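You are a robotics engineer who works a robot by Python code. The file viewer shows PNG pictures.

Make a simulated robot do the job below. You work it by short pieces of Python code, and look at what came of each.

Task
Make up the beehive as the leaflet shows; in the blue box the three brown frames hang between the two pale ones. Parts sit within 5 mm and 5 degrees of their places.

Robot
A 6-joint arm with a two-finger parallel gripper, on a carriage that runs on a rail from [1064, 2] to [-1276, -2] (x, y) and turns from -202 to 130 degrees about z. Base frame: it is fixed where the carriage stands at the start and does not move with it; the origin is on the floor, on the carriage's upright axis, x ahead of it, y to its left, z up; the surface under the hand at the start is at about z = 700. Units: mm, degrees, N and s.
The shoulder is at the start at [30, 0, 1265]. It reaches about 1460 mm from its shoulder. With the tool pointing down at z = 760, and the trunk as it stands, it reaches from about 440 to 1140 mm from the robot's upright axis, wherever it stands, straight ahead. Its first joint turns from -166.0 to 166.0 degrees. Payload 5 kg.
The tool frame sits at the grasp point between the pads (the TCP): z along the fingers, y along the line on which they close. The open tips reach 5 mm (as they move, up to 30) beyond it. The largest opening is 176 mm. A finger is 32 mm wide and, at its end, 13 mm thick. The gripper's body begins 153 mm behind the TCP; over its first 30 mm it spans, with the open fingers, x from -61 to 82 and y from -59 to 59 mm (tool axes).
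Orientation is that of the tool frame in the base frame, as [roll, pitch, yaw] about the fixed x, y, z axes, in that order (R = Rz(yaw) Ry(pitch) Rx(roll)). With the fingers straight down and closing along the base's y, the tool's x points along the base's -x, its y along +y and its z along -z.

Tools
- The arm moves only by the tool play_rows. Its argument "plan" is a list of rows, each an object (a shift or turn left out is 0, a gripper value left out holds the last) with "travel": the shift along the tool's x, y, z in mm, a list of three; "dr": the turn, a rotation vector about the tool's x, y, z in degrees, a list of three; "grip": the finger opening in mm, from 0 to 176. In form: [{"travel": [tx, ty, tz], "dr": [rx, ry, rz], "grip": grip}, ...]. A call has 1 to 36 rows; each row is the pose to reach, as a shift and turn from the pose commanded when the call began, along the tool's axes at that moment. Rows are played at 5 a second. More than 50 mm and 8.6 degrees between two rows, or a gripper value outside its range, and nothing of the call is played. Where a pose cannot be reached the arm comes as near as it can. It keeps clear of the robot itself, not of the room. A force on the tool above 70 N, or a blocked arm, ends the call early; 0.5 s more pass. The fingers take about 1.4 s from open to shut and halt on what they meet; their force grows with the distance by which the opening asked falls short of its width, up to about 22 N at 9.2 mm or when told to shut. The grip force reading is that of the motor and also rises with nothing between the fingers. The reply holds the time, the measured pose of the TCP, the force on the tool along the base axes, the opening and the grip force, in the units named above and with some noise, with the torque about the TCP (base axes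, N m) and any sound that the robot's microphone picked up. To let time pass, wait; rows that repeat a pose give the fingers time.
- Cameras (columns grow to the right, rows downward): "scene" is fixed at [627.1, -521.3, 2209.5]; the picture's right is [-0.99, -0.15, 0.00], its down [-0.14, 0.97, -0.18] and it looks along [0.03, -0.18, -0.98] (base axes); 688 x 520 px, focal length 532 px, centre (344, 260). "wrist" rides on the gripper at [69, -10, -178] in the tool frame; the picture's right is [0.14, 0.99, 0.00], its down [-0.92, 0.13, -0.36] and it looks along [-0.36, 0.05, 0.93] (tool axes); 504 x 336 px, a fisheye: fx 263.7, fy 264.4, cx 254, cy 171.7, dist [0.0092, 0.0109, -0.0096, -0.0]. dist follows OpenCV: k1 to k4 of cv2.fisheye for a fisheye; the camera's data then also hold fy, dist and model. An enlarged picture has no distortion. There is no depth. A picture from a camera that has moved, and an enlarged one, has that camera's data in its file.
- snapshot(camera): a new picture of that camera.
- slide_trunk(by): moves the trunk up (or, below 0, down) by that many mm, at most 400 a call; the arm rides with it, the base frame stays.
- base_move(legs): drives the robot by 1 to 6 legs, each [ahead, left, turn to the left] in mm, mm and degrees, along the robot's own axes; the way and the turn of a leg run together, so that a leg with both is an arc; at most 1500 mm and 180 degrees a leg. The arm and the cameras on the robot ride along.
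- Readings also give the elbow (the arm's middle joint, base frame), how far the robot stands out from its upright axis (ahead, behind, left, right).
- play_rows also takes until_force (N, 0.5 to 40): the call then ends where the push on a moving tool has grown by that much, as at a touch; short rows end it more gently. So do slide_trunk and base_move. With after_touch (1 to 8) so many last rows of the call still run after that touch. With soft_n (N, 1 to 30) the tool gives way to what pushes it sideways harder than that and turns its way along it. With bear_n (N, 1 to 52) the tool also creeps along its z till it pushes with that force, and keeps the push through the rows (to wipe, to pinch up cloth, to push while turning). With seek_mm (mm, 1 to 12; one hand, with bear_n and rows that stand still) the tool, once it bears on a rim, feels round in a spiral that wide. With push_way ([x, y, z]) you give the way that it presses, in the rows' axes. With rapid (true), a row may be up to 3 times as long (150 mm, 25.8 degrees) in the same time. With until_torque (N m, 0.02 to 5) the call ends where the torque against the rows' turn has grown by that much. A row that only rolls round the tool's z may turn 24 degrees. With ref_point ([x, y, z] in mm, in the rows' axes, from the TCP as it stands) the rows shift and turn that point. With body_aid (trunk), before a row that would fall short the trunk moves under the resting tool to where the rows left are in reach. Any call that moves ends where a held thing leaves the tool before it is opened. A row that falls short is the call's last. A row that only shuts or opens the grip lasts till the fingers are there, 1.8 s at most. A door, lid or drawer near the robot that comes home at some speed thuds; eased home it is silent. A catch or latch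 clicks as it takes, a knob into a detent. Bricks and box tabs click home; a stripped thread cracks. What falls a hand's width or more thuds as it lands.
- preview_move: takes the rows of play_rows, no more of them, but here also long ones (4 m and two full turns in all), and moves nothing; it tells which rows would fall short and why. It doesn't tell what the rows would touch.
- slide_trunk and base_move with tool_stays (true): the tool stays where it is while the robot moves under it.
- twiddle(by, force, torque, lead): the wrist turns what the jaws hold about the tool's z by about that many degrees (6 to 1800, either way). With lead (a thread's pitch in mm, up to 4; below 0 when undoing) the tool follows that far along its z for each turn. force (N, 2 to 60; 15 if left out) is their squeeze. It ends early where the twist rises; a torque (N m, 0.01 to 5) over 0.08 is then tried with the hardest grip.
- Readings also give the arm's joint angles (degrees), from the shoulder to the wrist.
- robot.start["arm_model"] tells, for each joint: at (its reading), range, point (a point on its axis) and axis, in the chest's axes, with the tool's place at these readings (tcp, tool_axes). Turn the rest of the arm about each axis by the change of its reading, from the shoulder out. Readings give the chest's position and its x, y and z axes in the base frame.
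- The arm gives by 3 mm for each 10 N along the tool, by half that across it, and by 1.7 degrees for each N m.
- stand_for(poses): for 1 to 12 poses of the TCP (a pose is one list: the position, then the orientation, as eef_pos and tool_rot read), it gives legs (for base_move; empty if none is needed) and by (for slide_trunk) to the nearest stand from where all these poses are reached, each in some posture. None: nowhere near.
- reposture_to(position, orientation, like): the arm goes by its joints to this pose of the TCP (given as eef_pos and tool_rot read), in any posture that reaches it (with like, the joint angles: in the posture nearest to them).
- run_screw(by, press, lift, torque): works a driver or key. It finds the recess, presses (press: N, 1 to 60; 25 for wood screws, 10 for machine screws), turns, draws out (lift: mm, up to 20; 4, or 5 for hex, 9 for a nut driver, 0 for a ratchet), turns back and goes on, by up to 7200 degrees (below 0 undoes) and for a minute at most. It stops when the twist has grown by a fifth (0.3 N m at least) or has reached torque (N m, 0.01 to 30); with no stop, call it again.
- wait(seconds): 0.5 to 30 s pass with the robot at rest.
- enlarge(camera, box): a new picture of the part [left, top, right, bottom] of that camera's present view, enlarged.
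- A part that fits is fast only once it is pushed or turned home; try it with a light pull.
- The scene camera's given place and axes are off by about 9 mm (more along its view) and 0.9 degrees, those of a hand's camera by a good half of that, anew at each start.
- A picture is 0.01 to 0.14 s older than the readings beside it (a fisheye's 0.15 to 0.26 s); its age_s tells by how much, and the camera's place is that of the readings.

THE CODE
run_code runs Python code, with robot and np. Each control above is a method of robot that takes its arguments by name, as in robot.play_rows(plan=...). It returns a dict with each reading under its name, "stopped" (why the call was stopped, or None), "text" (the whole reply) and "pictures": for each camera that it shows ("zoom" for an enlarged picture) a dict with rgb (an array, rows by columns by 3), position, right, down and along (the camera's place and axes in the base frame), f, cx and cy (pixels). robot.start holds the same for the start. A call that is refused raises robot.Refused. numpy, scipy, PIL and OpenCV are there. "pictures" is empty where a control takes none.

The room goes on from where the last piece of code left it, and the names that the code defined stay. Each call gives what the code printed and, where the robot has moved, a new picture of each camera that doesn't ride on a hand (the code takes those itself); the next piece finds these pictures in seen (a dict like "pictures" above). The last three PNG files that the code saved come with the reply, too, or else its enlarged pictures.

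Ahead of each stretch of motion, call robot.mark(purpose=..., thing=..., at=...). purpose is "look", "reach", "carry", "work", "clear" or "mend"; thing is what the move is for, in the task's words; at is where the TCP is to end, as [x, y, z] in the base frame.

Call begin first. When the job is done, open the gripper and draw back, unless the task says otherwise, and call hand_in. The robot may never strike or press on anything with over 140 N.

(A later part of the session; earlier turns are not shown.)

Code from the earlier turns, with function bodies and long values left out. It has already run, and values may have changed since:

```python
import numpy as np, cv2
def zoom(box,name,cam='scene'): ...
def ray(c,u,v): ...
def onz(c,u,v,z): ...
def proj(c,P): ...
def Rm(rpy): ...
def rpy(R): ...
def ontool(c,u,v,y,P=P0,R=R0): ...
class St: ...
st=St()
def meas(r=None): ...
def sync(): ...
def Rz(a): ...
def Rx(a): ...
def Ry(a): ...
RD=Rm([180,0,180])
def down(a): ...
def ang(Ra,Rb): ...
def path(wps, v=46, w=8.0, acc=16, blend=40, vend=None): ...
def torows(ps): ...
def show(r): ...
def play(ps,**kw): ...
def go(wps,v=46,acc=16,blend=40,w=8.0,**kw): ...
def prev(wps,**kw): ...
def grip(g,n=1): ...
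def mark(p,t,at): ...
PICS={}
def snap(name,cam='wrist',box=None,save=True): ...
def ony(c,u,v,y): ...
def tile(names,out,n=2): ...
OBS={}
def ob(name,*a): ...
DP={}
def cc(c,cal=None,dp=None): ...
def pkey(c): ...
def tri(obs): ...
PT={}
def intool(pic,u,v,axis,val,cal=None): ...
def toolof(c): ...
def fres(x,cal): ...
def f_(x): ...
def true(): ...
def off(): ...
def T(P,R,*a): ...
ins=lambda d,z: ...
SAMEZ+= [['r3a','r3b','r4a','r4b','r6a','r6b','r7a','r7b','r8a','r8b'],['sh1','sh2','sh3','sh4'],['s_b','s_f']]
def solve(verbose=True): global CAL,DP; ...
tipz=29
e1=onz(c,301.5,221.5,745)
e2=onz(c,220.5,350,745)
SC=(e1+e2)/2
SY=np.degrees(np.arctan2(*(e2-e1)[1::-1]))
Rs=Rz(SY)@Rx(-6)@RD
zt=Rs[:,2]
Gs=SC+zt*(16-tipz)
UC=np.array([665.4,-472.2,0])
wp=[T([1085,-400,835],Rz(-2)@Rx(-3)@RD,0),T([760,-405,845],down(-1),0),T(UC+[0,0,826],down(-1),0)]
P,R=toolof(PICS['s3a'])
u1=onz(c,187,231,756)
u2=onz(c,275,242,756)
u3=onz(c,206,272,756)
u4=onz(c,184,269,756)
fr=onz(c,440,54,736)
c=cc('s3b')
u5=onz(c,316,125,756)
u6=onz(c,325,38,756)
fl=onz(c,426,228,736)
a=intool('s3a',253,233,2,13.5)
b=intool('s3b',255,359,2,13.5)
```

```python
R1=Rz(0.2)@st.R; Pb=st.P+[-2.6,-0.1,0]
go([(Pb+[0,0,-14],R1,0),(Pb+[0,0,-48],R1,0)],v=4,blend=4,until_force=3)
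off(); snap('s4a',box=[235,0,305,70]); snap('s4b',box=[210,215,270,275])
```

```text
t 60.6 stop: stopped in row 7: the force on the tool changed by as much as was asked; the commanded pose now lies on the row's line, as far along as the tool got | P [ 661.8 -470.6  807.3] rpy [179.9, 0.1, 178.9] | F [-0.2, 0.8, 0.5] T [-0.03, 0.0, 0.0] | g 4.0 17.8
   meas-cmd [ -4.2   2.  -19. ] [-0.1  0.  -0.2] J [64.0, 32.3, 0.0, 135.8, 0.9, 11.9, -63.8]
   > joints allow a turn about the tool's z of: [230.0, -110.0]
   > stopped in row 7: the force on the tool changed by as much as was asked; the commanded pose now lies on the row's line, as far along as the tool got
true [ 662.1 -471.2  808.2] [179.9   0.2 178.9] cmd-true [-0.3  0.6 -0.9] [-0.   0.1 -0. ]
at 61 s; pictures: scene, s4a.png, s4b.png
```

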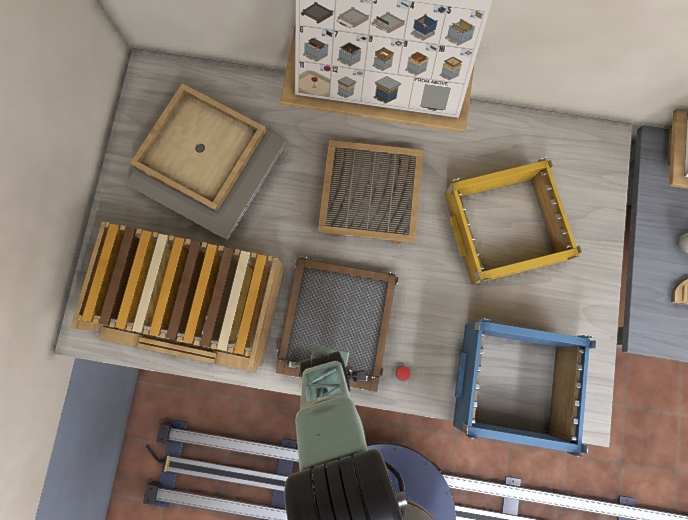

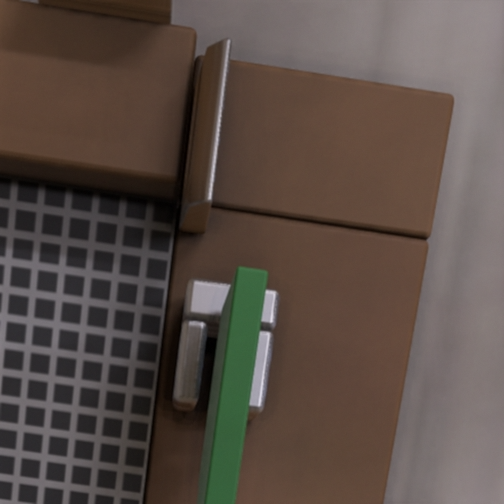

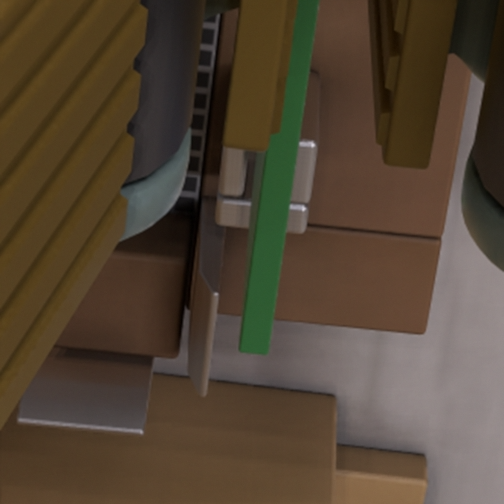

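```python
Pb=st.P+[2.3,-0.3,0]
go([(Pb+[0,0,1.5],None,0),(Pb+[0,0,-24],None,0)],v=3,blend=0.5,until_force=3)
off(); snap('s4a',box=[235,0,305,70]); snap('s4b',box=[210,215,270,275])
```

```text
t 61.9 stop: stopped in row 4: the force on the tool changed by as much as was asked; the commanded pose now lies on the row's line, as far along as the tool got | P [ 663.4 -471.9  803.8] rpy [179.9, 0.1, 178.9] | F [-0.9, 0.7, -0.5] T [-0.01, 0.0, 0.02] | g 4.0 17.2
   meas-cmd [ 1.6 -1.3 -3.5] [0. 0. 0.] J [63.9, 32.6, 0.0, 135.7, 0.8, 11.7, -63.6]
   > joints allow a turn about the tool's z of: [230.0, -110.0]
   > stopped in row 4: the force on the tool changed by as much as was asked; the commanded pose now lies on the row's line, as far along as the tool got
true [ 663.1 -472.   806.2] [179.8   0.1 178.9] cmd-true [ 0.3  0.1 -2.4] [-0.1  0.  -0. ]
at 62 s; pictures: scene, s4a.png, s4b.png
```

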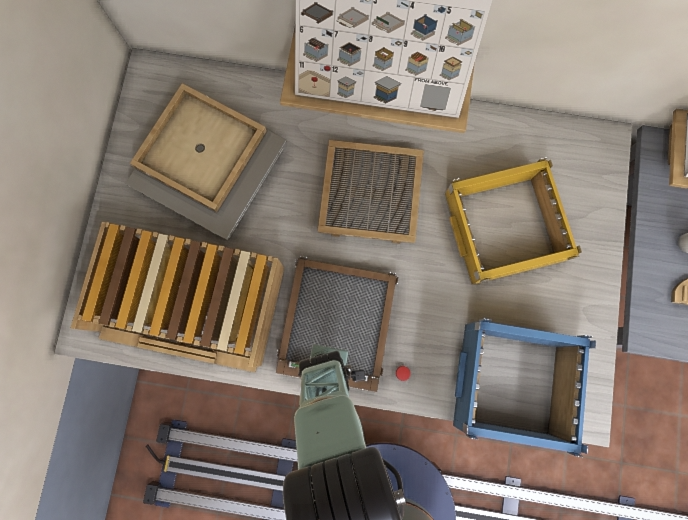

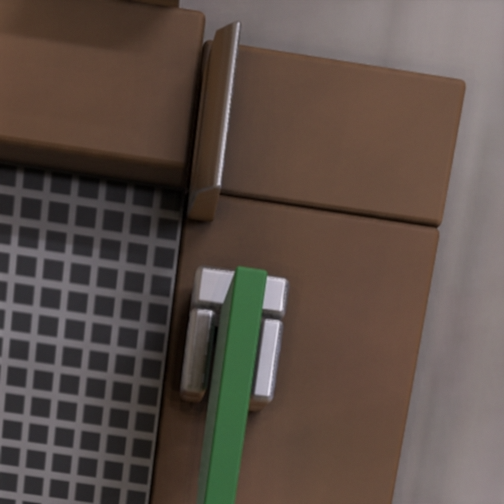

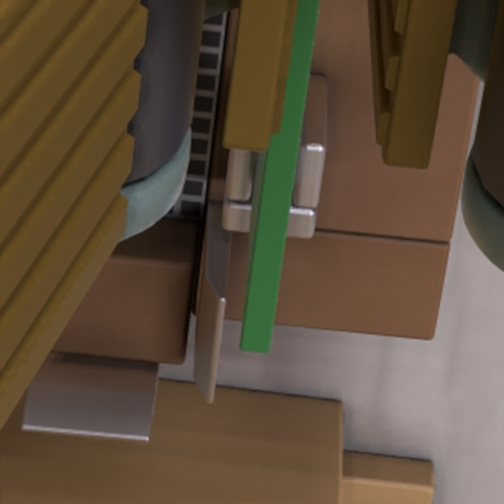

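```python
c=cc('s4b'); P,R=toolof(PICS['s4b'])
print('far wall inner top',onz(c,232,203,756),onz(c,305,208,756),'outer',onz(c,230,230,756))
c2=cc('s4a'); print('near wall inner top',onz(c2,205,305,756),onz(c2,275,314,756),'strip bottom corner',onz(c2,219,312,755.5))
print('strip top ends',P+R@intool('s4a',252,269,2,13),P+R@intool('s4b',255,351,2,13))
Pb=st.P+[0.3,1.1,0]
go([(Pb+[0,0,0.8],None,0),(Pb+[0,0,-22],None,0)],v=3,blend=0.3,until_force=4)
off(); snap('s4a',box=[235,0,305,70]); snap('s4b',box=[210,215,270,275])
```

```text
far wall inner top [ 767.3 -478.4  756. ] [ 767.  -467.4  756. ] outer [ 772.2 -478.3  756. ]
near wall inner top [ 562.8 -474.5  756. ] [ 562.7 -464.   756. ] strip bottom corner [ 563.4 -472.3  755.5]
strip top ends [ 563.  -470.1  793. ] [ 762.7 -473.7  793.4]
t 64.2 stop: stopped in row 9: the force on the tool changed by as much as was asked; the commanded pose now lies on the row's line, as far along as the tool got | P [ 665.  -471.3  787.9] rpy [179.9, 0.4, 178.9] | F [-0.2, 0.2, 2.3] T [-0.01, -0.13, 0.02] | g 4.0 17.8
   meas-cmd [  1.6   0.6 -15.9] [-0.  -0.3 -0. ] J [63.8, 34.3, 0.0, 136.1, 2.2, 9.5, -64.9]
   > joints allow a turn about the tool's z of: [240.0, -110.0]
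   > stopped in row 9: the force on the tool changed by as much as was asked; the commanded pose now lies on the row's line, as far along as the tool got
true [ 663.6 -471.1  787.8] [179.8   0.2 178.9] cmd-true [ 1.4 -0.2  0.1] [-0.1 -0.1  0. ]
at 64 s; pictures: scene, s4a.png, s4b.png
```

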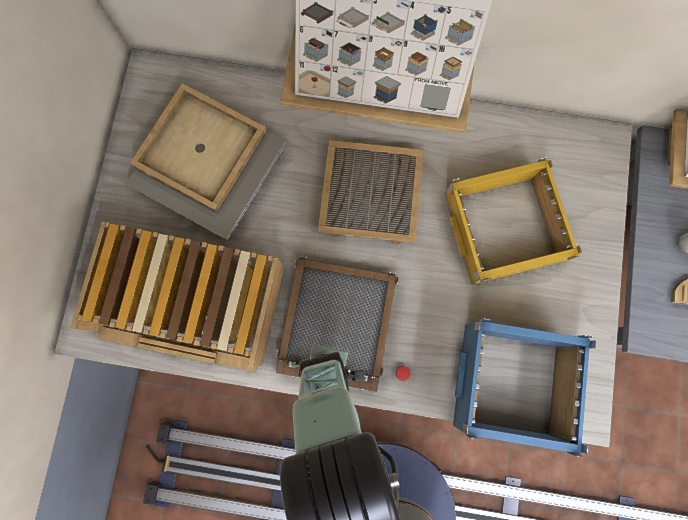

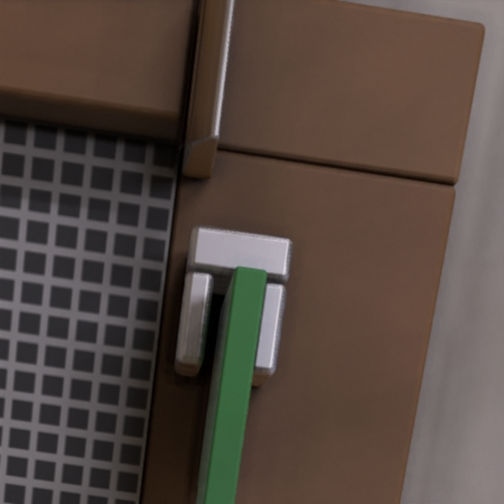

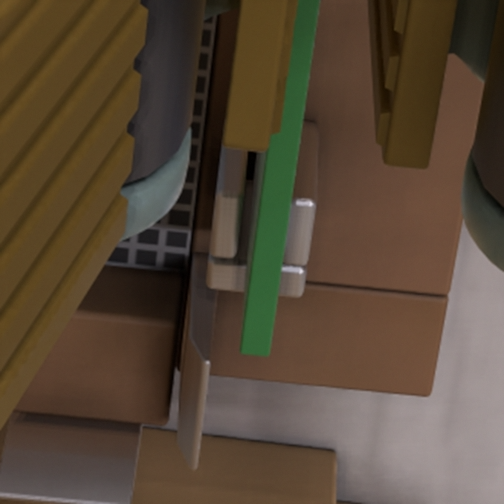

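```python
snap('b1','scene',[455,305,530,362],save=False); snap('b2','scene',[545,320,620,377],save=False); snap('b3','scene',[445,400,520,457],save=False); snap('b4','scene',[535,415,610,472],save=False)
tile(['b1','b2','b3','b4'],'a.png')
tile(['s0_blue','s0_blue2','s0_yel','wb'],'b.png')
```

```text
at 64 s; pictures: a.png, b.png
```

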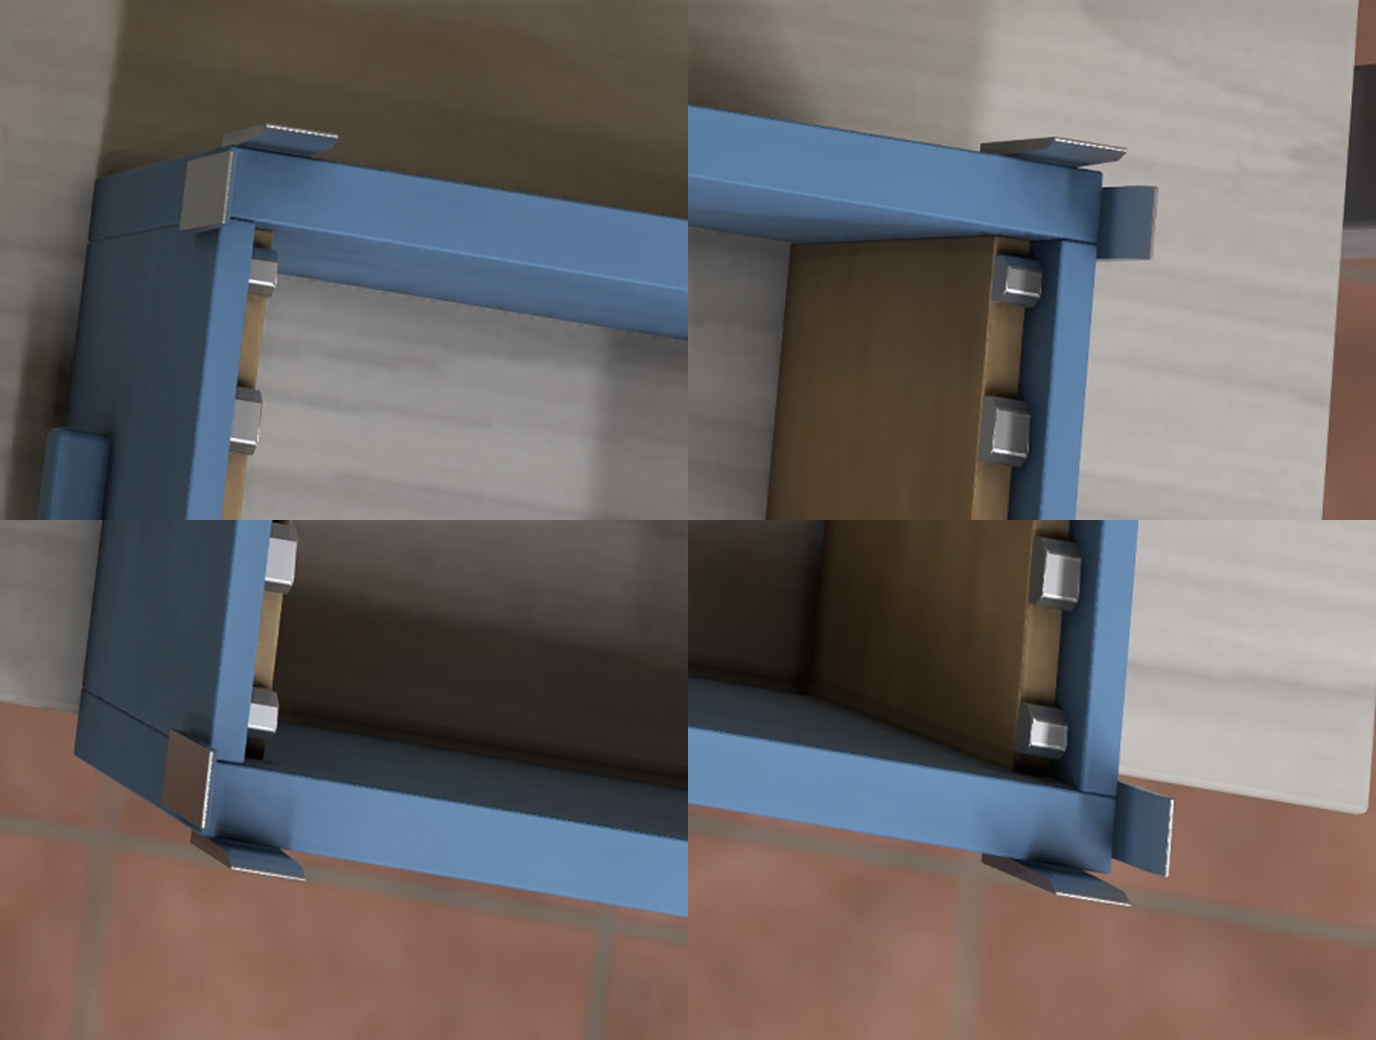

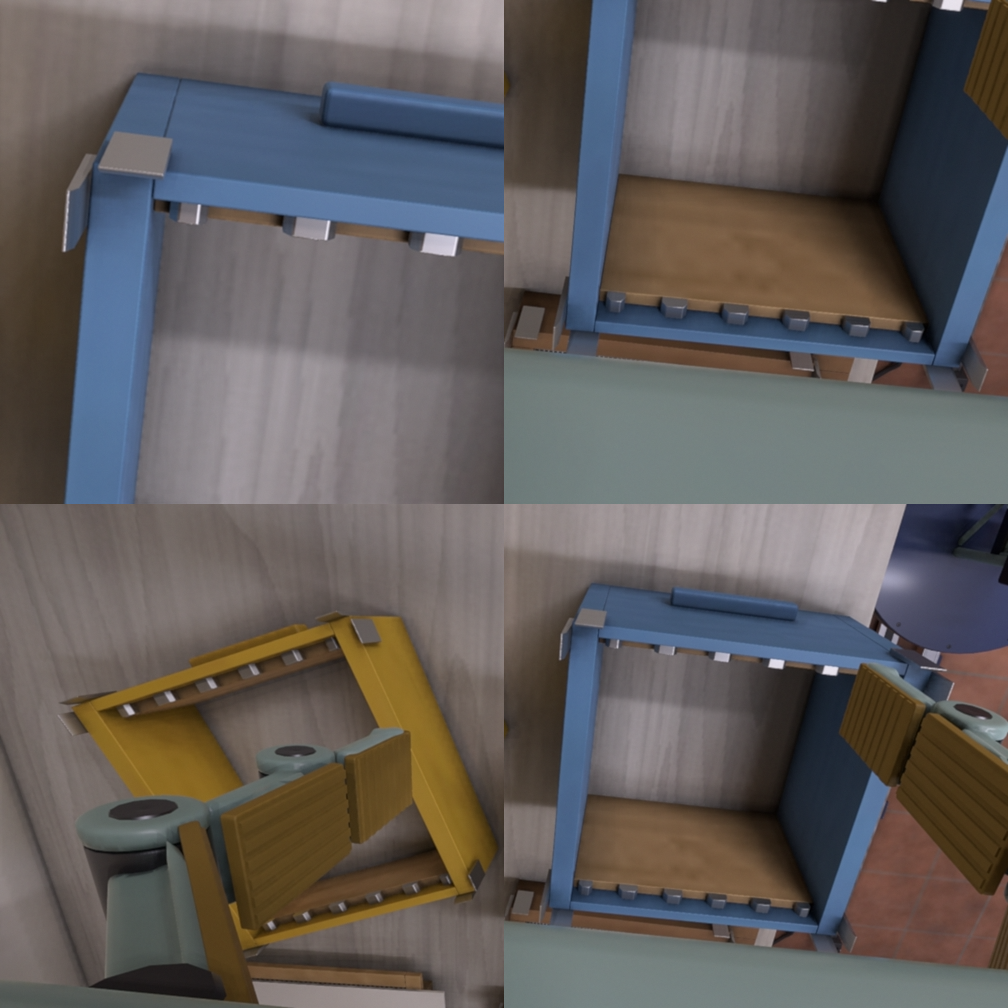

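```python
ob('ob1',('s0_blue',153,198),('ze',524,131)); ob('ob2',('s0_blue2',93,317),('ze',192,80)); ob('ob3',('s0_blue2',431,352),('ze',155,390))
SAMEZ.append(['ob1','ob2','ob3'])
solve(('ob','fl'))
zb_=PT['ob1'][2]
I=[onz(cc('b1'),254,222,zb_),onz(cc('b2'),373,240,zb_),onz(cc('b4'),392,270,zb_),onz(cc('b3'),245,242,zb_)]
print(np.array(I)); BC=np.mean(I,0); print(BC,[round(np.linalg.norm(I[i]-I[i-1]),1) for i in range(4)])
def yaw4(I):
    # corners: back+x, back-x, front-x, front+x
    a=(I[0]-I[1])+(I[3]-I[2]); b=(I[3]-I[0])+(I[2]-I[1])
    return np.degrees(np.arctan2(a[1],a[0])),np.degrees(np.arctan2(-b[0],b[1]))
print(yaw4(I))
print('outer top',onz(cc('b2'),415,172,zb_),onz(cc('b4'),422,352,zb_),'bottom',onz(cc('b1'),96,181,698),onz(cc('b3'),75,235,698))
for y in (-395,-655):
    print(robot.preview_move(plan=torows([(np.array([165,y,950.]),down(0),60),(np.array([165,y,800.]),down(0),60)]))['text'])
```

```text
cost 50.657312362800546 CAL [-5.02, -5.27, -6.44, -0.58, -0.11, -0.98, 1.16, 3.7, -7.4, 0.07, -0.11, 0.43]
  big r8a rk2 [-5.7  0.5]
  big tr_BL1 v2e [-4.1 -0.7]
fl_iBR [ 541.3 -736.3  748. ] [0.5 0.6 1. ]
fl_iBL [ 780.8 -740.3  747.7] [0.9 0.6 1. ]
fl_BL [ 800.1 -759.3  748. ] [0.9 0.6 1. ]
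fl_FR [ 526.2 -435.3  736. ] [0.6 0.7 1.7]
fl_iFR [ 546.2 -435.5  736. ] [0.6 0.7 1.7]
ob1 [ 126.3 -679.1  859.6] [0.9 1.  2.2]
ob2 [ 386.2 -677.5  859.4] [1.2 1.1 2.2]
ob3 [ 384.6 -438.6  859.6] [1.2 1.2 2.2]
[[ 294.5 -641.9  859.6]
 [  33.2 -641.9  859.6]
 [  32.2 -401.9  859.6]
 [ 293.2 -402.   859.6]]
[ 163.2 -521.9  859.6] [np.float64(239.9), np.float64(261.3), np.float64(240.0), np.float64(261.0)]
(np.float64(-0.0006882118749934206), np.float64(0.2819532671065845))
outer top [  23.3 -662.4  859.6] [  22.4 -382.3  859.6] bottom [ 304.3 -660.5  698. ] [ 303.5 -381.1  698. ]
every row is in reach
every row is in reach
at 64 s; pictures: scene
```

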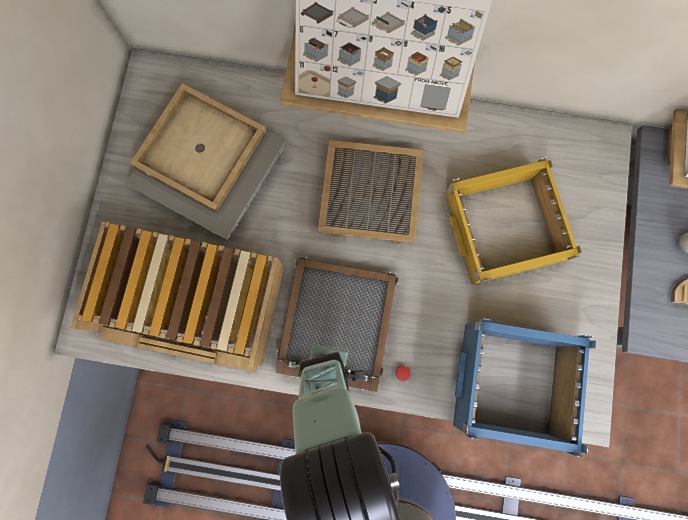

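```python
mark('clear','green entrance strip',st.P+[0,0,60])
grip(14)
off()
BW=np.array([163.5,-651.7,859.5])
mark('reach','blue box',BW+[0,0,-57])
go([(st.P+[0,0,60],None,18),([560,-510,960],down(0),30),T(BW+[40,10,110],down(0.15),42),T(BW+[0,0,48],down(0.15),42)],v=44,acc=12,blend=50)
off(); snap('b5'); snap('b5a',box=[195,0,325,100]); snap('b5b',box=[195,110,315,290])
```

```text
t 65.0 stop: None | P [ 664.7 -470.   788.2] rpy [179.9, -0.2, 178.8] | F [0.2, 0.2, -0.2] T [-0.02, -0.01, 0.0] | g 13.9 0.0
   meas-cmd [-0.3  1.3  0.3] [ 0.   0.6 -0.1] J [63.6, 34.3, 0.0, 136.0, -0.6, 9.7, -61.9]
   > mean force: [-0.02, 0.41, 0.3]
   > joints allow a turn about the tool's z of: [240.0, -110.0]
true [ 665.4 -471.8  789. ] [-180.    -0.1  178.9] cmd-true [-0.4  0.5 -1.1] [ 0.1 -0.5  0. ]
t 69.4 stop: None | P [ 163.7 -654.   909.9] rpy [180.0, 0.0, -179.2] | F [0.2, -0.3, 0.3] T [0.05, 0.01, 0.02] | g 40.9 0.0
   meas-cmd [ 0.6 -2.8  3.5] [-0.1  0.5  0.6] J [112.2, 32.4, 0.0, 110.2, 0.1, 37.4, -112.9]
   > joints allow a turn about the tool's z of: [280.0, -60.0]
true [ 163.6 -653.9  910.8] [ 180.     0.1 -179.4] cmd-true [-0.5  2.6 -4.4] [ 0.1 -0.4 -0.5]
at 69 s; pictures: scene, b5.png, b5a.png, b5b.png
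```

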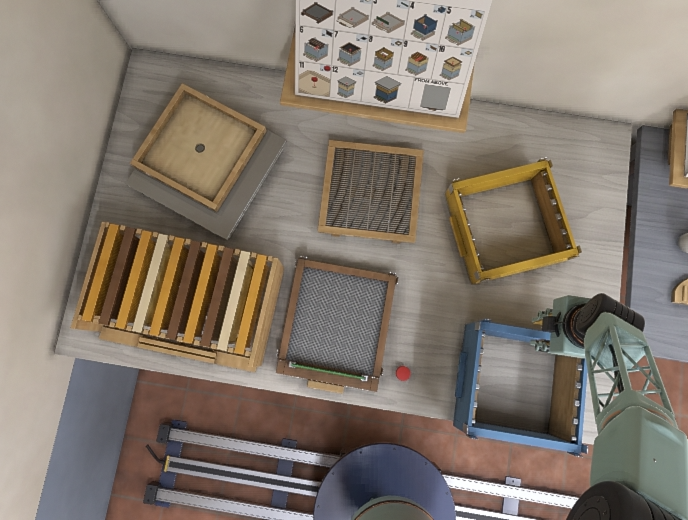

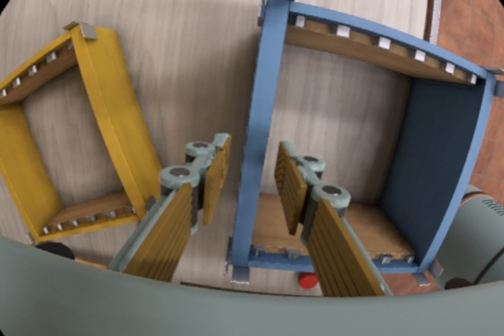

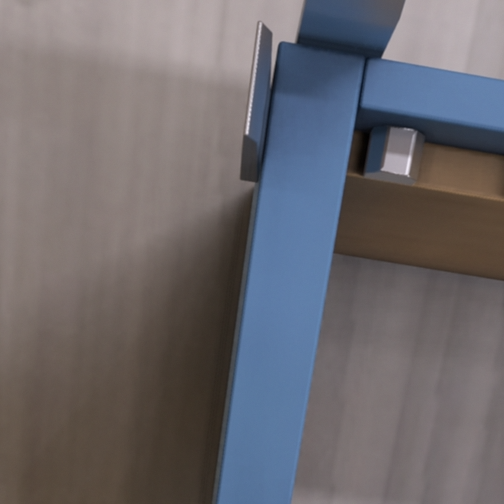

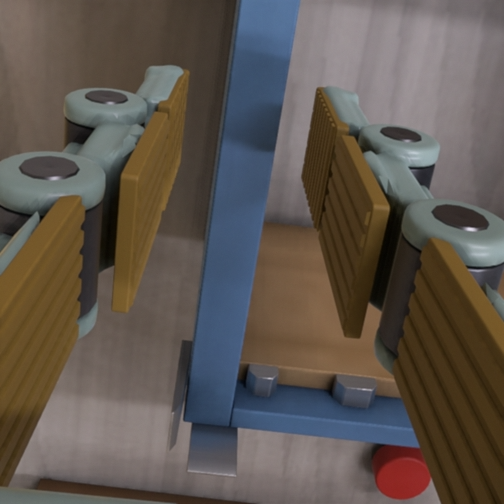

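```python
snap('b5c',box=[440,45,504,115],save=False); snap('b5d',box=[385,235,455,305],save=False); snap('b5e',box=[45,5,115,75],save=False); snap('b5f',box=[115,170,185,240],save=False)
tile(['b5c','b5d','b5e','b5f'],'a.png')
snap('f1','scene',[280,250,340,295],save=False); snap('f2','scene',[350,260,410,305],save=False); snap('f3','scene',[268,342,328,387],save=False); snap('f4','scene',[340,355,400,400],save=False)
tile(['f1','f2','f3','f4'],'b.png')
snap('y1','scene',[438,165,498,210],save=False); snap('y2','scene',[512,148,572,193],save=False); snap('y3','scene',[455,250,515,295],save=False); snap('y4','scene',[535,225,595,270],save=False)
tile(['y1','y2','y3','y4'],'c.png')
```

```text
at 69 s; pictures: a.png, b.png, c.png
```

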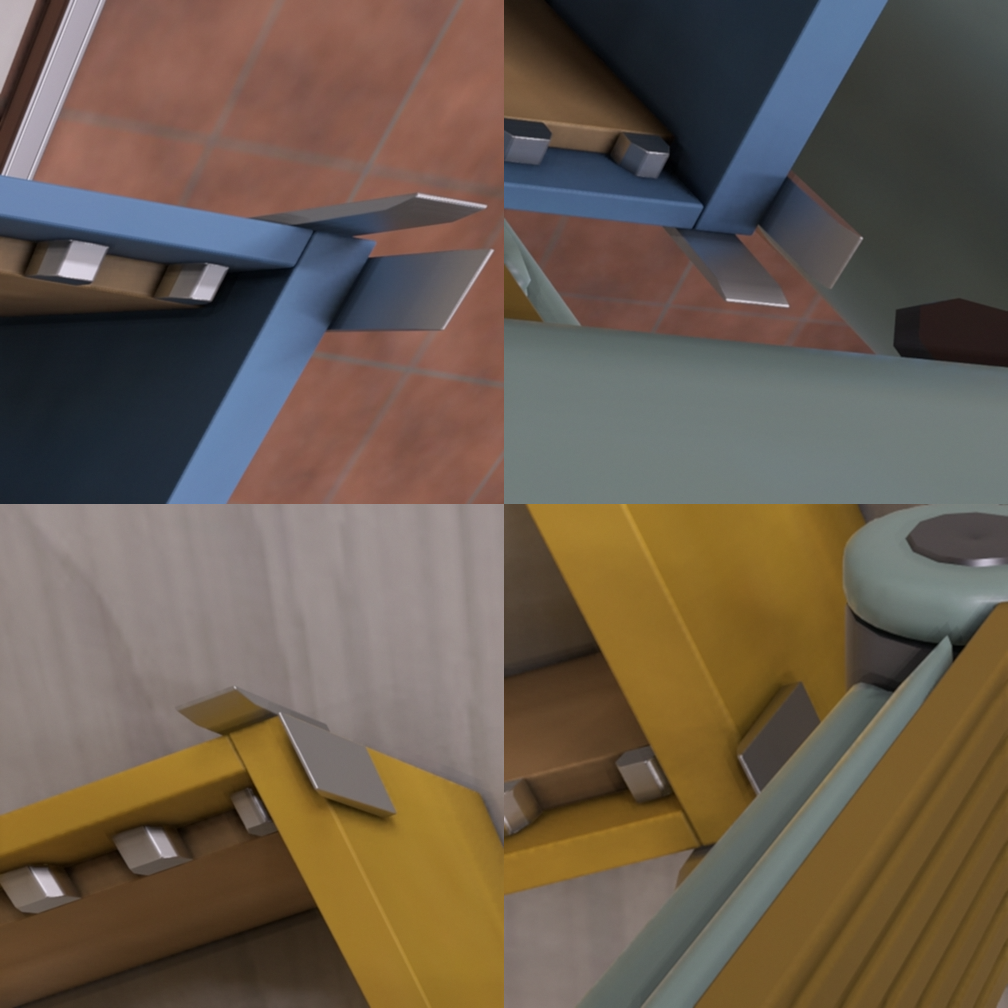

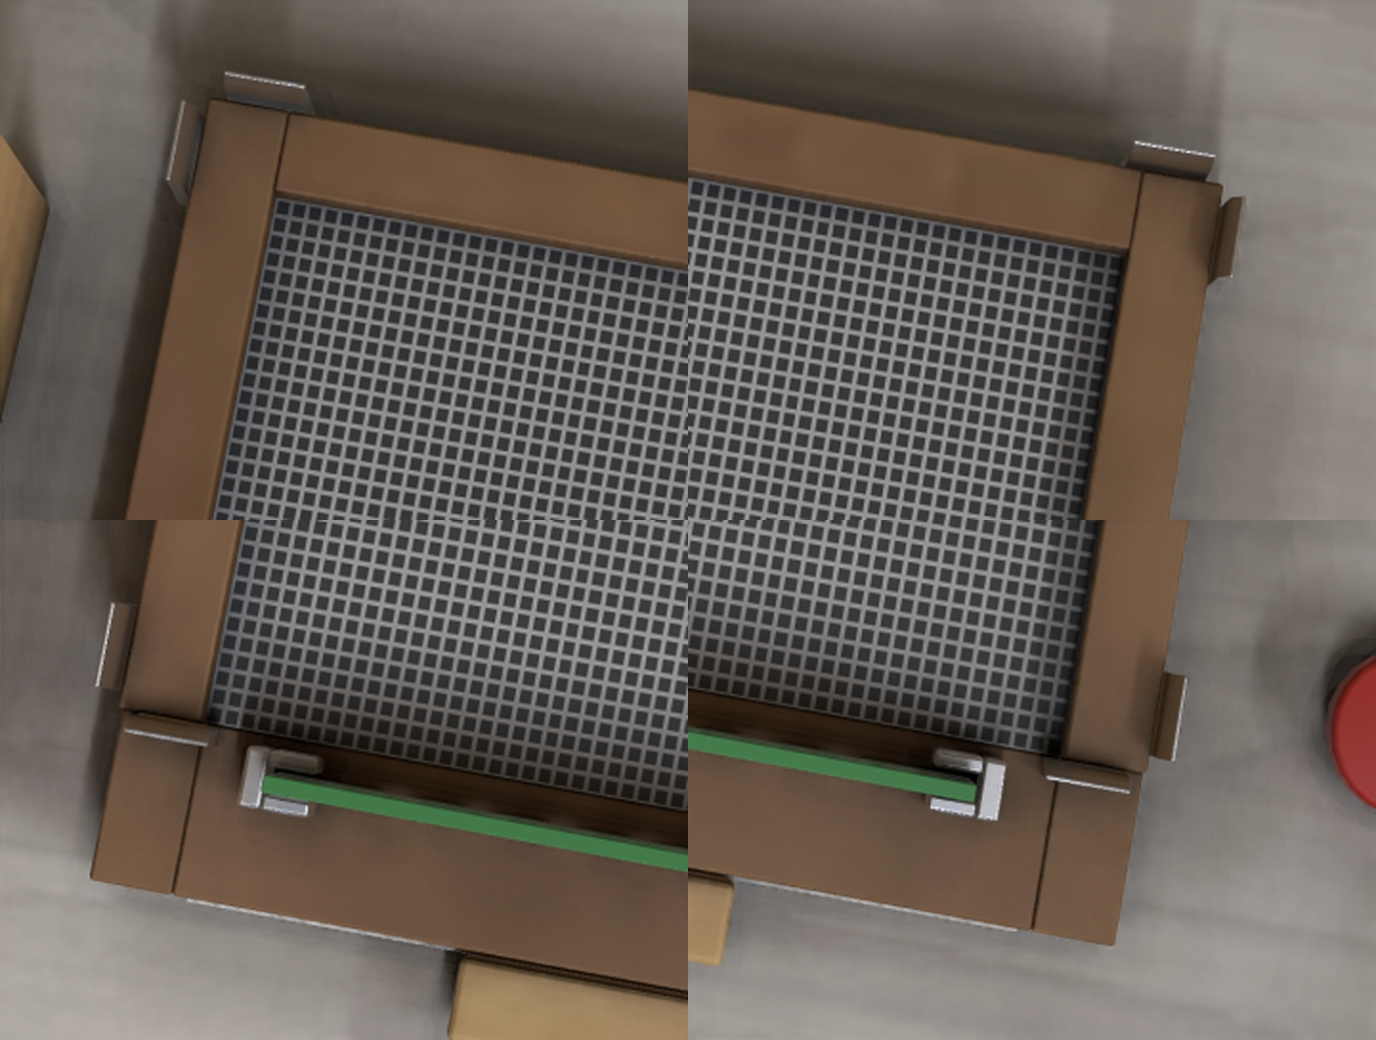

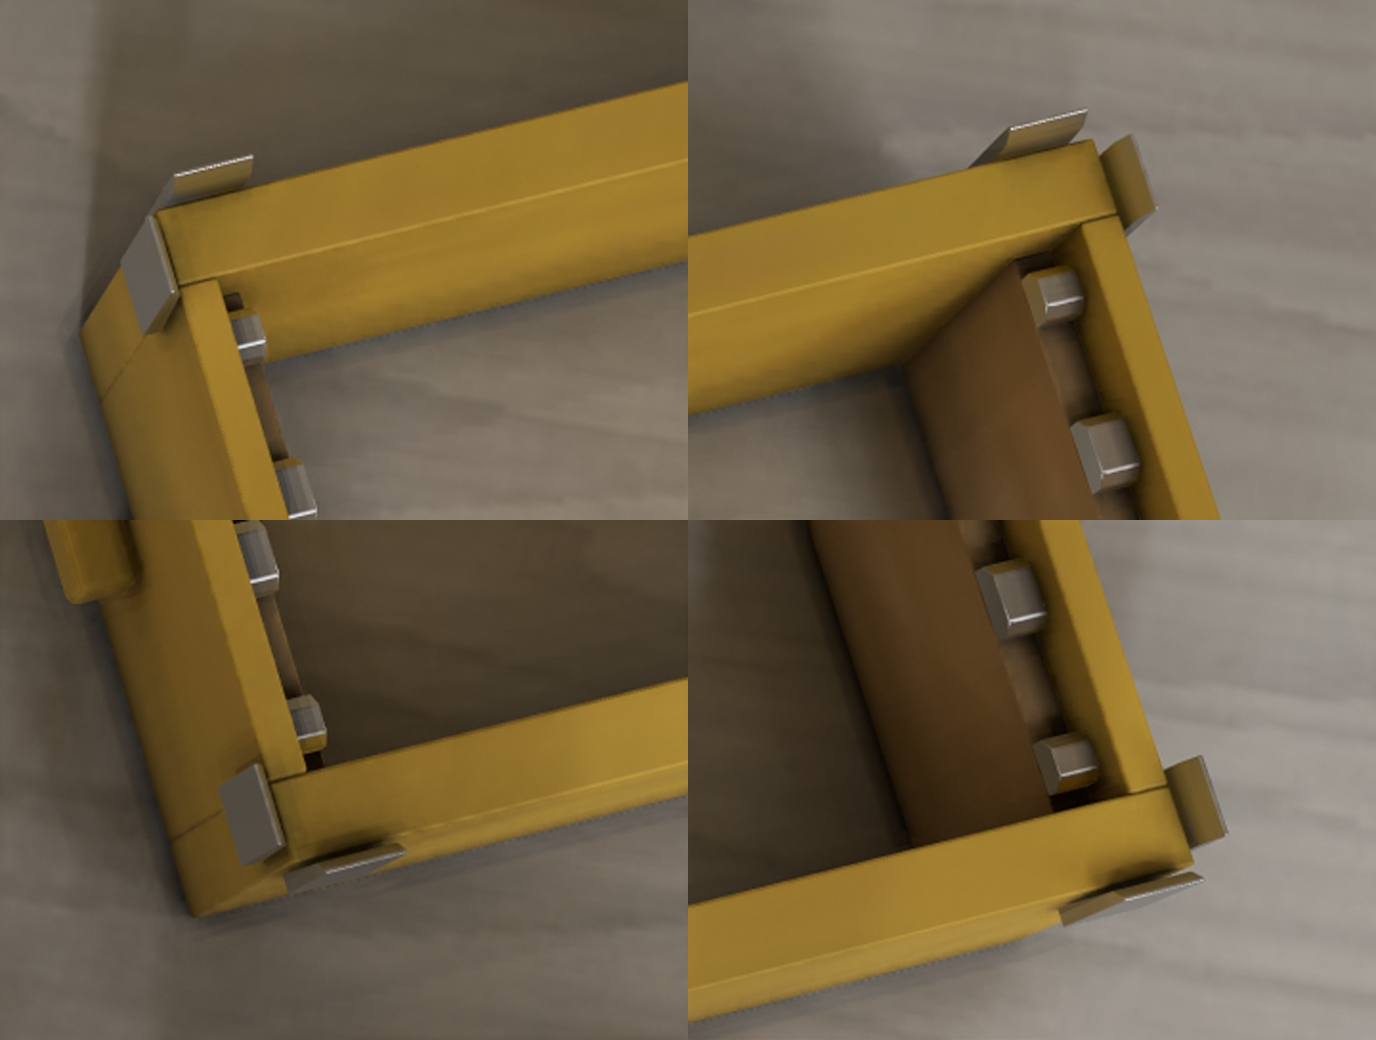

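```python
ob('nb1',('b1',254,222),('b5b',236,408)); ob('nb2',('b2',373,240),('b5a',361,88)); ob('nb3',('b4',392,270),('b5c',297,264)); ob('nb4',('b3',245,242),('b5d',201,205))
ob('ny3',('y4',441,274),('b5e',245,261)); ob('ny4',('y3',305,251),('b5f',179,306))
SAMEZ+=[['nb1','nb2','nb3','nb4','ob1'],['ny3','ny4']]
solve(('nb','ny','fl'))
I=[PT['nb%d'%i] for i in (1,2,3,4)]; BC=np.mean(I,0); print('blue',BC,yaw4(I))
zy=PT['ny3'][2]; IY=[onz(cc('y1'),217,280,zy),onz(cc('y2'),394,224,zy),PT['ny3'],PT['ny4']]; print('yellow',np.mean(IY,0),yaw4(IY))
FO4=[onz(cc('f1'),210,99,748),onz(cc('f2'),535,184,748),onz(cc('f4'),455,252,748),onz(cc('f3'),122,188,748)]; print(np.array(FO4),np.mean(FO4,0),yaw4(FO4))
print(DP[pkey(PICS['b5'])])
```

```text
cost 61.932859484971225 CAL [-11.19, -0.23, -7.6, -0.39, 0.13, -0.99, 1.05, 3.48, -7.44, 0.01, -0.09, 0.43]
  big nb2 b2 [ 6.5 -0.2]
  big r8a rk2 [-5.7  0.5]
  big tr_BL1 v2e [-4.  -0.8]
fl_iBR [ 541.2 -736.3  747.6] [0.5 0.6 1. ]
fl_iBL [ 781.  -740.4  747.4] [0.8 0.6 1. ]
fl_BL [ 800.4 -759.6  747.7] [0.9 0.6 1. ]
fl_FR [ 526.2 -435.2  735.9] [0.5 0.7 1.7]
fl_iFR [ 546.2 -435.3  735.9] [0.6 0.7 1.7]
nb1 [ 295.  -640.7  861.8] [0.7 0.7 1.1]
nb2 [  31.5 -641.4  861.6] [0.9 0.7 1.1]
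nb3 [  33.2 -401.   861.8] [0.9 0.9 1.1]
nb4 [ 294.2 -401.4  861.9] [0.7 0.7 1.1]
ny3 [  59.4 -904.4  797.4] [0.9 1.  1.2]
ny4 [ 299.4 -800.2  797.3] [0.6 0.7 1.2]
blue [ 163.5 -521.1  861.8] (np.float64(0.03382112540051611), np.float64(-0.11429518966574669))
yellow [ 227.  -962.2  797.4] (np.float64(23.505772921658934), np.float64(23.40327635265677))
[[ 800.3 -763.6  748. ]
 [ 520.7 -759.7  748. ]
 [ 526.1 -479.7  748. ]
 [ 804.2 -484.   748. ]] [ 662.8 -621.7  748. ] (np.float64(-0.8435293840565844), np.float64(-0.9516731558607536))
[ 0.1 -0.2 -0.2  0.  -0.   0.1]
at 69 s; pictures: none, as the robot has not moved
```

```python
BW=np.array([163.6,-651.1,860.5])
off()
go([T(BW+[0,0,20],down(0),40),T(BW+[0,0,-55],down(0),32)],v=24,acc=8,blend=10)
off()
grip(0)
Pg,Rg=off()
snap('b6',save=True); snap('b6a',box=[300,0,400,90],save=False); snap('b6b',box=[400,170,500,270],save=False)
mark('carry','blue box',[661,-752,855])
go([(st.P+[0,0,14],None,0)],v=4,acc=4)
off()
snap('b7',save=True)
```

```text
true [ 163.6 -653.9  910.8] [ 180.     0.1 -179.4] cmd-true [-0.5  2.6 -4.4] [ 0.1 -0.4 -0.5]
t 71.5 stop: None | P [ 163.1 -649.6  804.9] rpy [180.0, 0.1, 179.9] | F [-0.6, 0.2, -0.4] T [0.03, 0.02, 0.0] | g 32.7 0.1
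   meas-cmd [-0.  -1.1  3.8] [-0.1  0.3  0.4] J [112.4, 39.8, 0.0, 113.2, 0.3, 27.0, -112.6]
   > joints allow a turn about the tool's z of: [280.0, -60.0]
true [ 162.8 -650.   805.1] [180.    0.2 179.8] cmd-true [ 0.3  1.6 -4. ] [ 0.  -0.2 -0.3]
t 72.1 stop: None | P [ 163.  -650.1  804.9] rpy [-179.9, 0.1, 179.9] | F [-0.3, -2.6, -0.2] T [-0.04, 0.03, -0.01] | g 20.0 21.6
   meas-cmd [-0.1 -1.6  3.8] [-0.2  0.3  0.4] J [112.4, 39.8, 0.0, 113.2, 0.3, 27.0, -112.6]
   > mean force: [0.18, -0.26, 0.46]
   > joints allow a turn about the tool's z of: [280.0, -60.0]
true [ 162.7 -650.5  805.1] [180.    0.1 179.8] cmd-true [ 0.5  2.  -4. ] [ 0.1 -0.3 -0.3]
t 73.2 stop: None | P [ 163.1 -649.4  816.4] rpy [-178.8, 0.1, -179.8] | F [0.1, 0.6, -10.4] T [-0.68, -0.05, 0.06] | g 20.0 21.7
   meas-cmd [-0.  -0.9  1.3] [-1.3  0.3  0.7] J [112.6, 38.6, 0.0, 113.9, 1.1, 26.5, -113.6]
   > joints allow a turn about the tool's z of: [280.0, -60.0]
true [ 163.7 -651.   815.6] [-178.8    0.1 -180. ] cmd-true [-0.5  2.5 -0.5] [ 1.3 -0.3 -0.5]
at 73 s; pictures: scene, b6.png, b7.png
```

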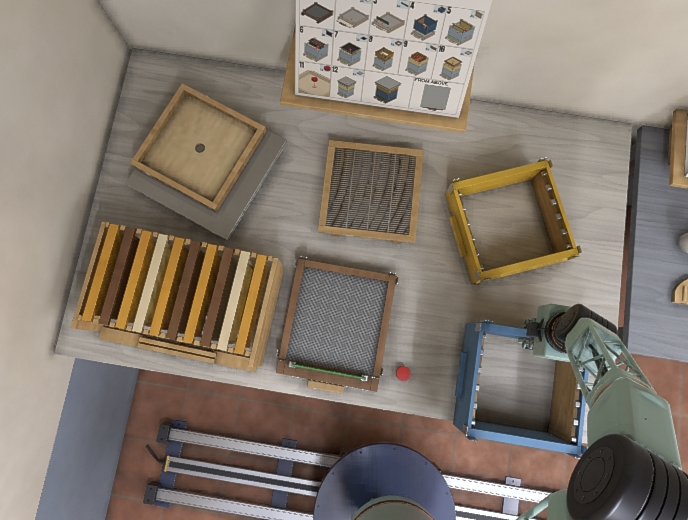

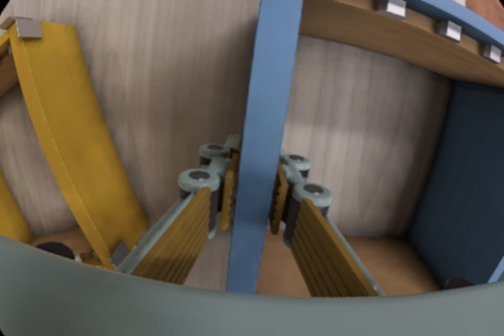

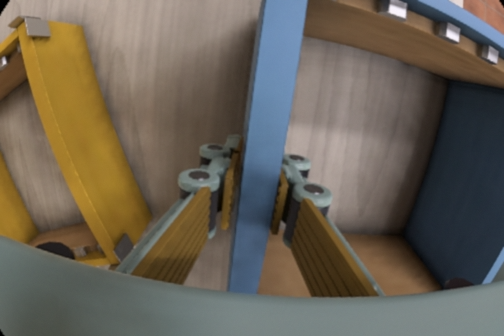

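```python
go([(st.P+[0,0,8],Rx(5.5)@st.R,0)],v=4,acc=4)
off()
snap('b8',save=True)
r=robot.wait(seconds=0.5); show(r)
snap('b8a',box=[300,0,400,90],save=False); snap('b8b',box=[400,170,500,270],save=False)
tile(['b6a','b6b','b8a','b8b'],'a.png')
```

```text
t 75.6 stop: None | P [ 164.5 -650.5  827.9] rpy [175.4, -0.2, 179.8] | F [-1.1, -0.3, -12.9] T [-1.44, -0.04, 0.04] | g 30.7 17.7
   meas-cmd [ 1.4 -2.   4.8] [-1.   0.6  0.3] J [111.5, 39.5, 0.0, 109.5, -3.0, 35.4, -108.7]
   > joints allow a turn about the tool's z of: [280.0, -60.0]
true [ 164.2 -652.4  828. ] [175.4  -0.1 179.8] cmd-true [-1.1  3.9 -4.9] [ 0.9 -0.4 -0.3]
t 76.1 stop: None | P [ 163.6 -653.   827.7] rpy [174.6, -0.1, 179.8] | F [0.5, 0.4, -13.2] T [-1.26, 0.1, 0.09] | g 31.7 17.8
   meas-cmd [ 0.5 -4.5  4.6] [-0.2  0.5  0.3] J [111.3, 39.8, 0.0, 108.7, -3.5, 36.7, -108.1]
   > mean force: [0.48, 0.38, -13.11]
at 76 s; pictures: scene, b8.png, a.png
```

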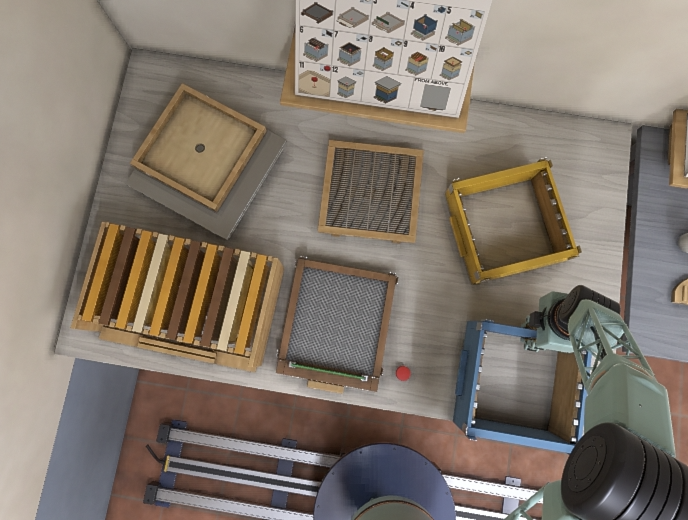

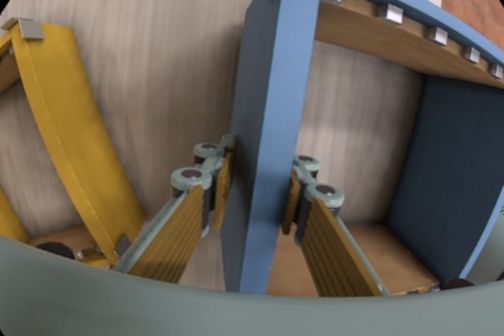

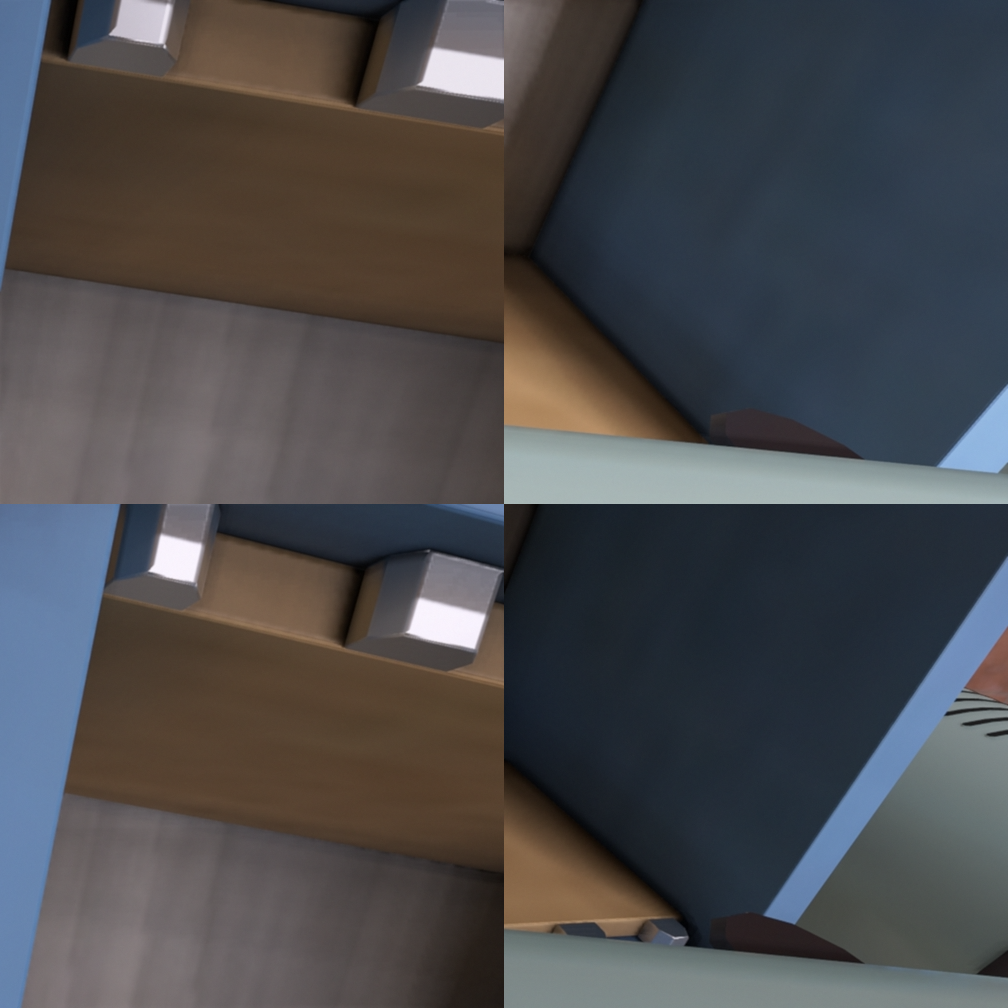

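```python
mark('mend','blue box, set back down for a deeper grip',[163.6,-651,812])
go([(st.P+[0,0,-18],Rx(-5.5)@st.R,0)],v=4,acc=4)
off(); snap('b9')
```

```text
t 78.1 stop: None | P [ 163.8 -649.8  812.8] rpy [178.6, -0.1, 179.7] | F [-0.2, 1.7, -6.4] T [-0.49, 0.17, -0.16] | g 19.9 21.8
   meas-cmd [ 0.7 -1.3  7.7] [1.3 0.5 0.2] J [112.1, 39.5, 0.0, 112.2, -1.3, 29.5, -110.6]
   > joints allow a turn about the tool's z of: [280.0, -60.0]
true [ 163.1 -649.8  813.1] [178.7  -0.1 179.7] cmd-true [ 0.   1.4 -8. ] [-1.3 -0.5 -0.1]
at 78 s; pictures: scene, b9.png
```

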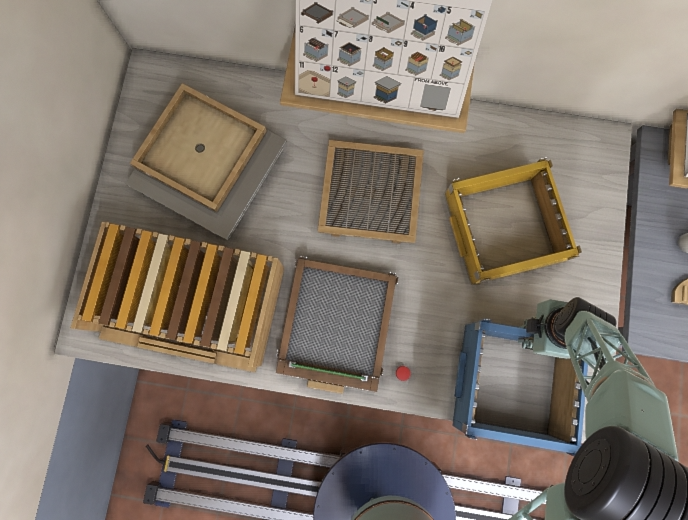

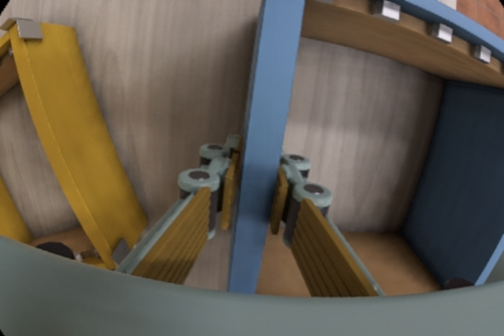

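```python
go([(st.P+[0,0,-3],None,0)],v=3,acc=3)
grip(60)
P,R=off(); snap('b10'); snap('b10a',box=[225,0,325,100]); snap('b10b',box=[90,170,400,310])
```

```text
t 78.6 stop: None | P [ 163.7 -649.9  812.9] rpy [178.6, -0.2, 179.7] | F [1.0, 2.9, 5.2] T [-0.64, -0.18, 0.14] | g 19.9 21.1
   meas-cmd [ 0.6 -1.4 10.8] [1.3 0.6 0.2] J [112.1, 39.6, 0.0, 112.1, -1.4, 29.5, -110.5]
   > joints allow a turn about the tool's z of: [280.0, -60.0]
t 80.4 stop: None | P [ 163.7 -650.8  814.2] rpy [178.7, -0.1, 179.6] | F [-0.5, -0.4, 1.2] T [0.0, 0.0, 0.0] | g 59.9 0.0
   meas-cmd [ 0.6 -2.3 12.1] [1.2 0.5 0.1] J [112.1, 39.5, 0.0, 112.1, -1.3, 29.6, -110.5]
   > mean force: [-0.03, 0.28, -2.88]
   > joints allow a turn about the tool's z of: [280.0, -60.0]
true [ 163.5 -651.   814. ] [178.6  -0.1 179.5] cmd-true [ -0.4   2.5 -11.9] [-1.3 -0.5  0.1]
at 80 s; pictures: scene, b10.png, b10a.png, b10b.png
```

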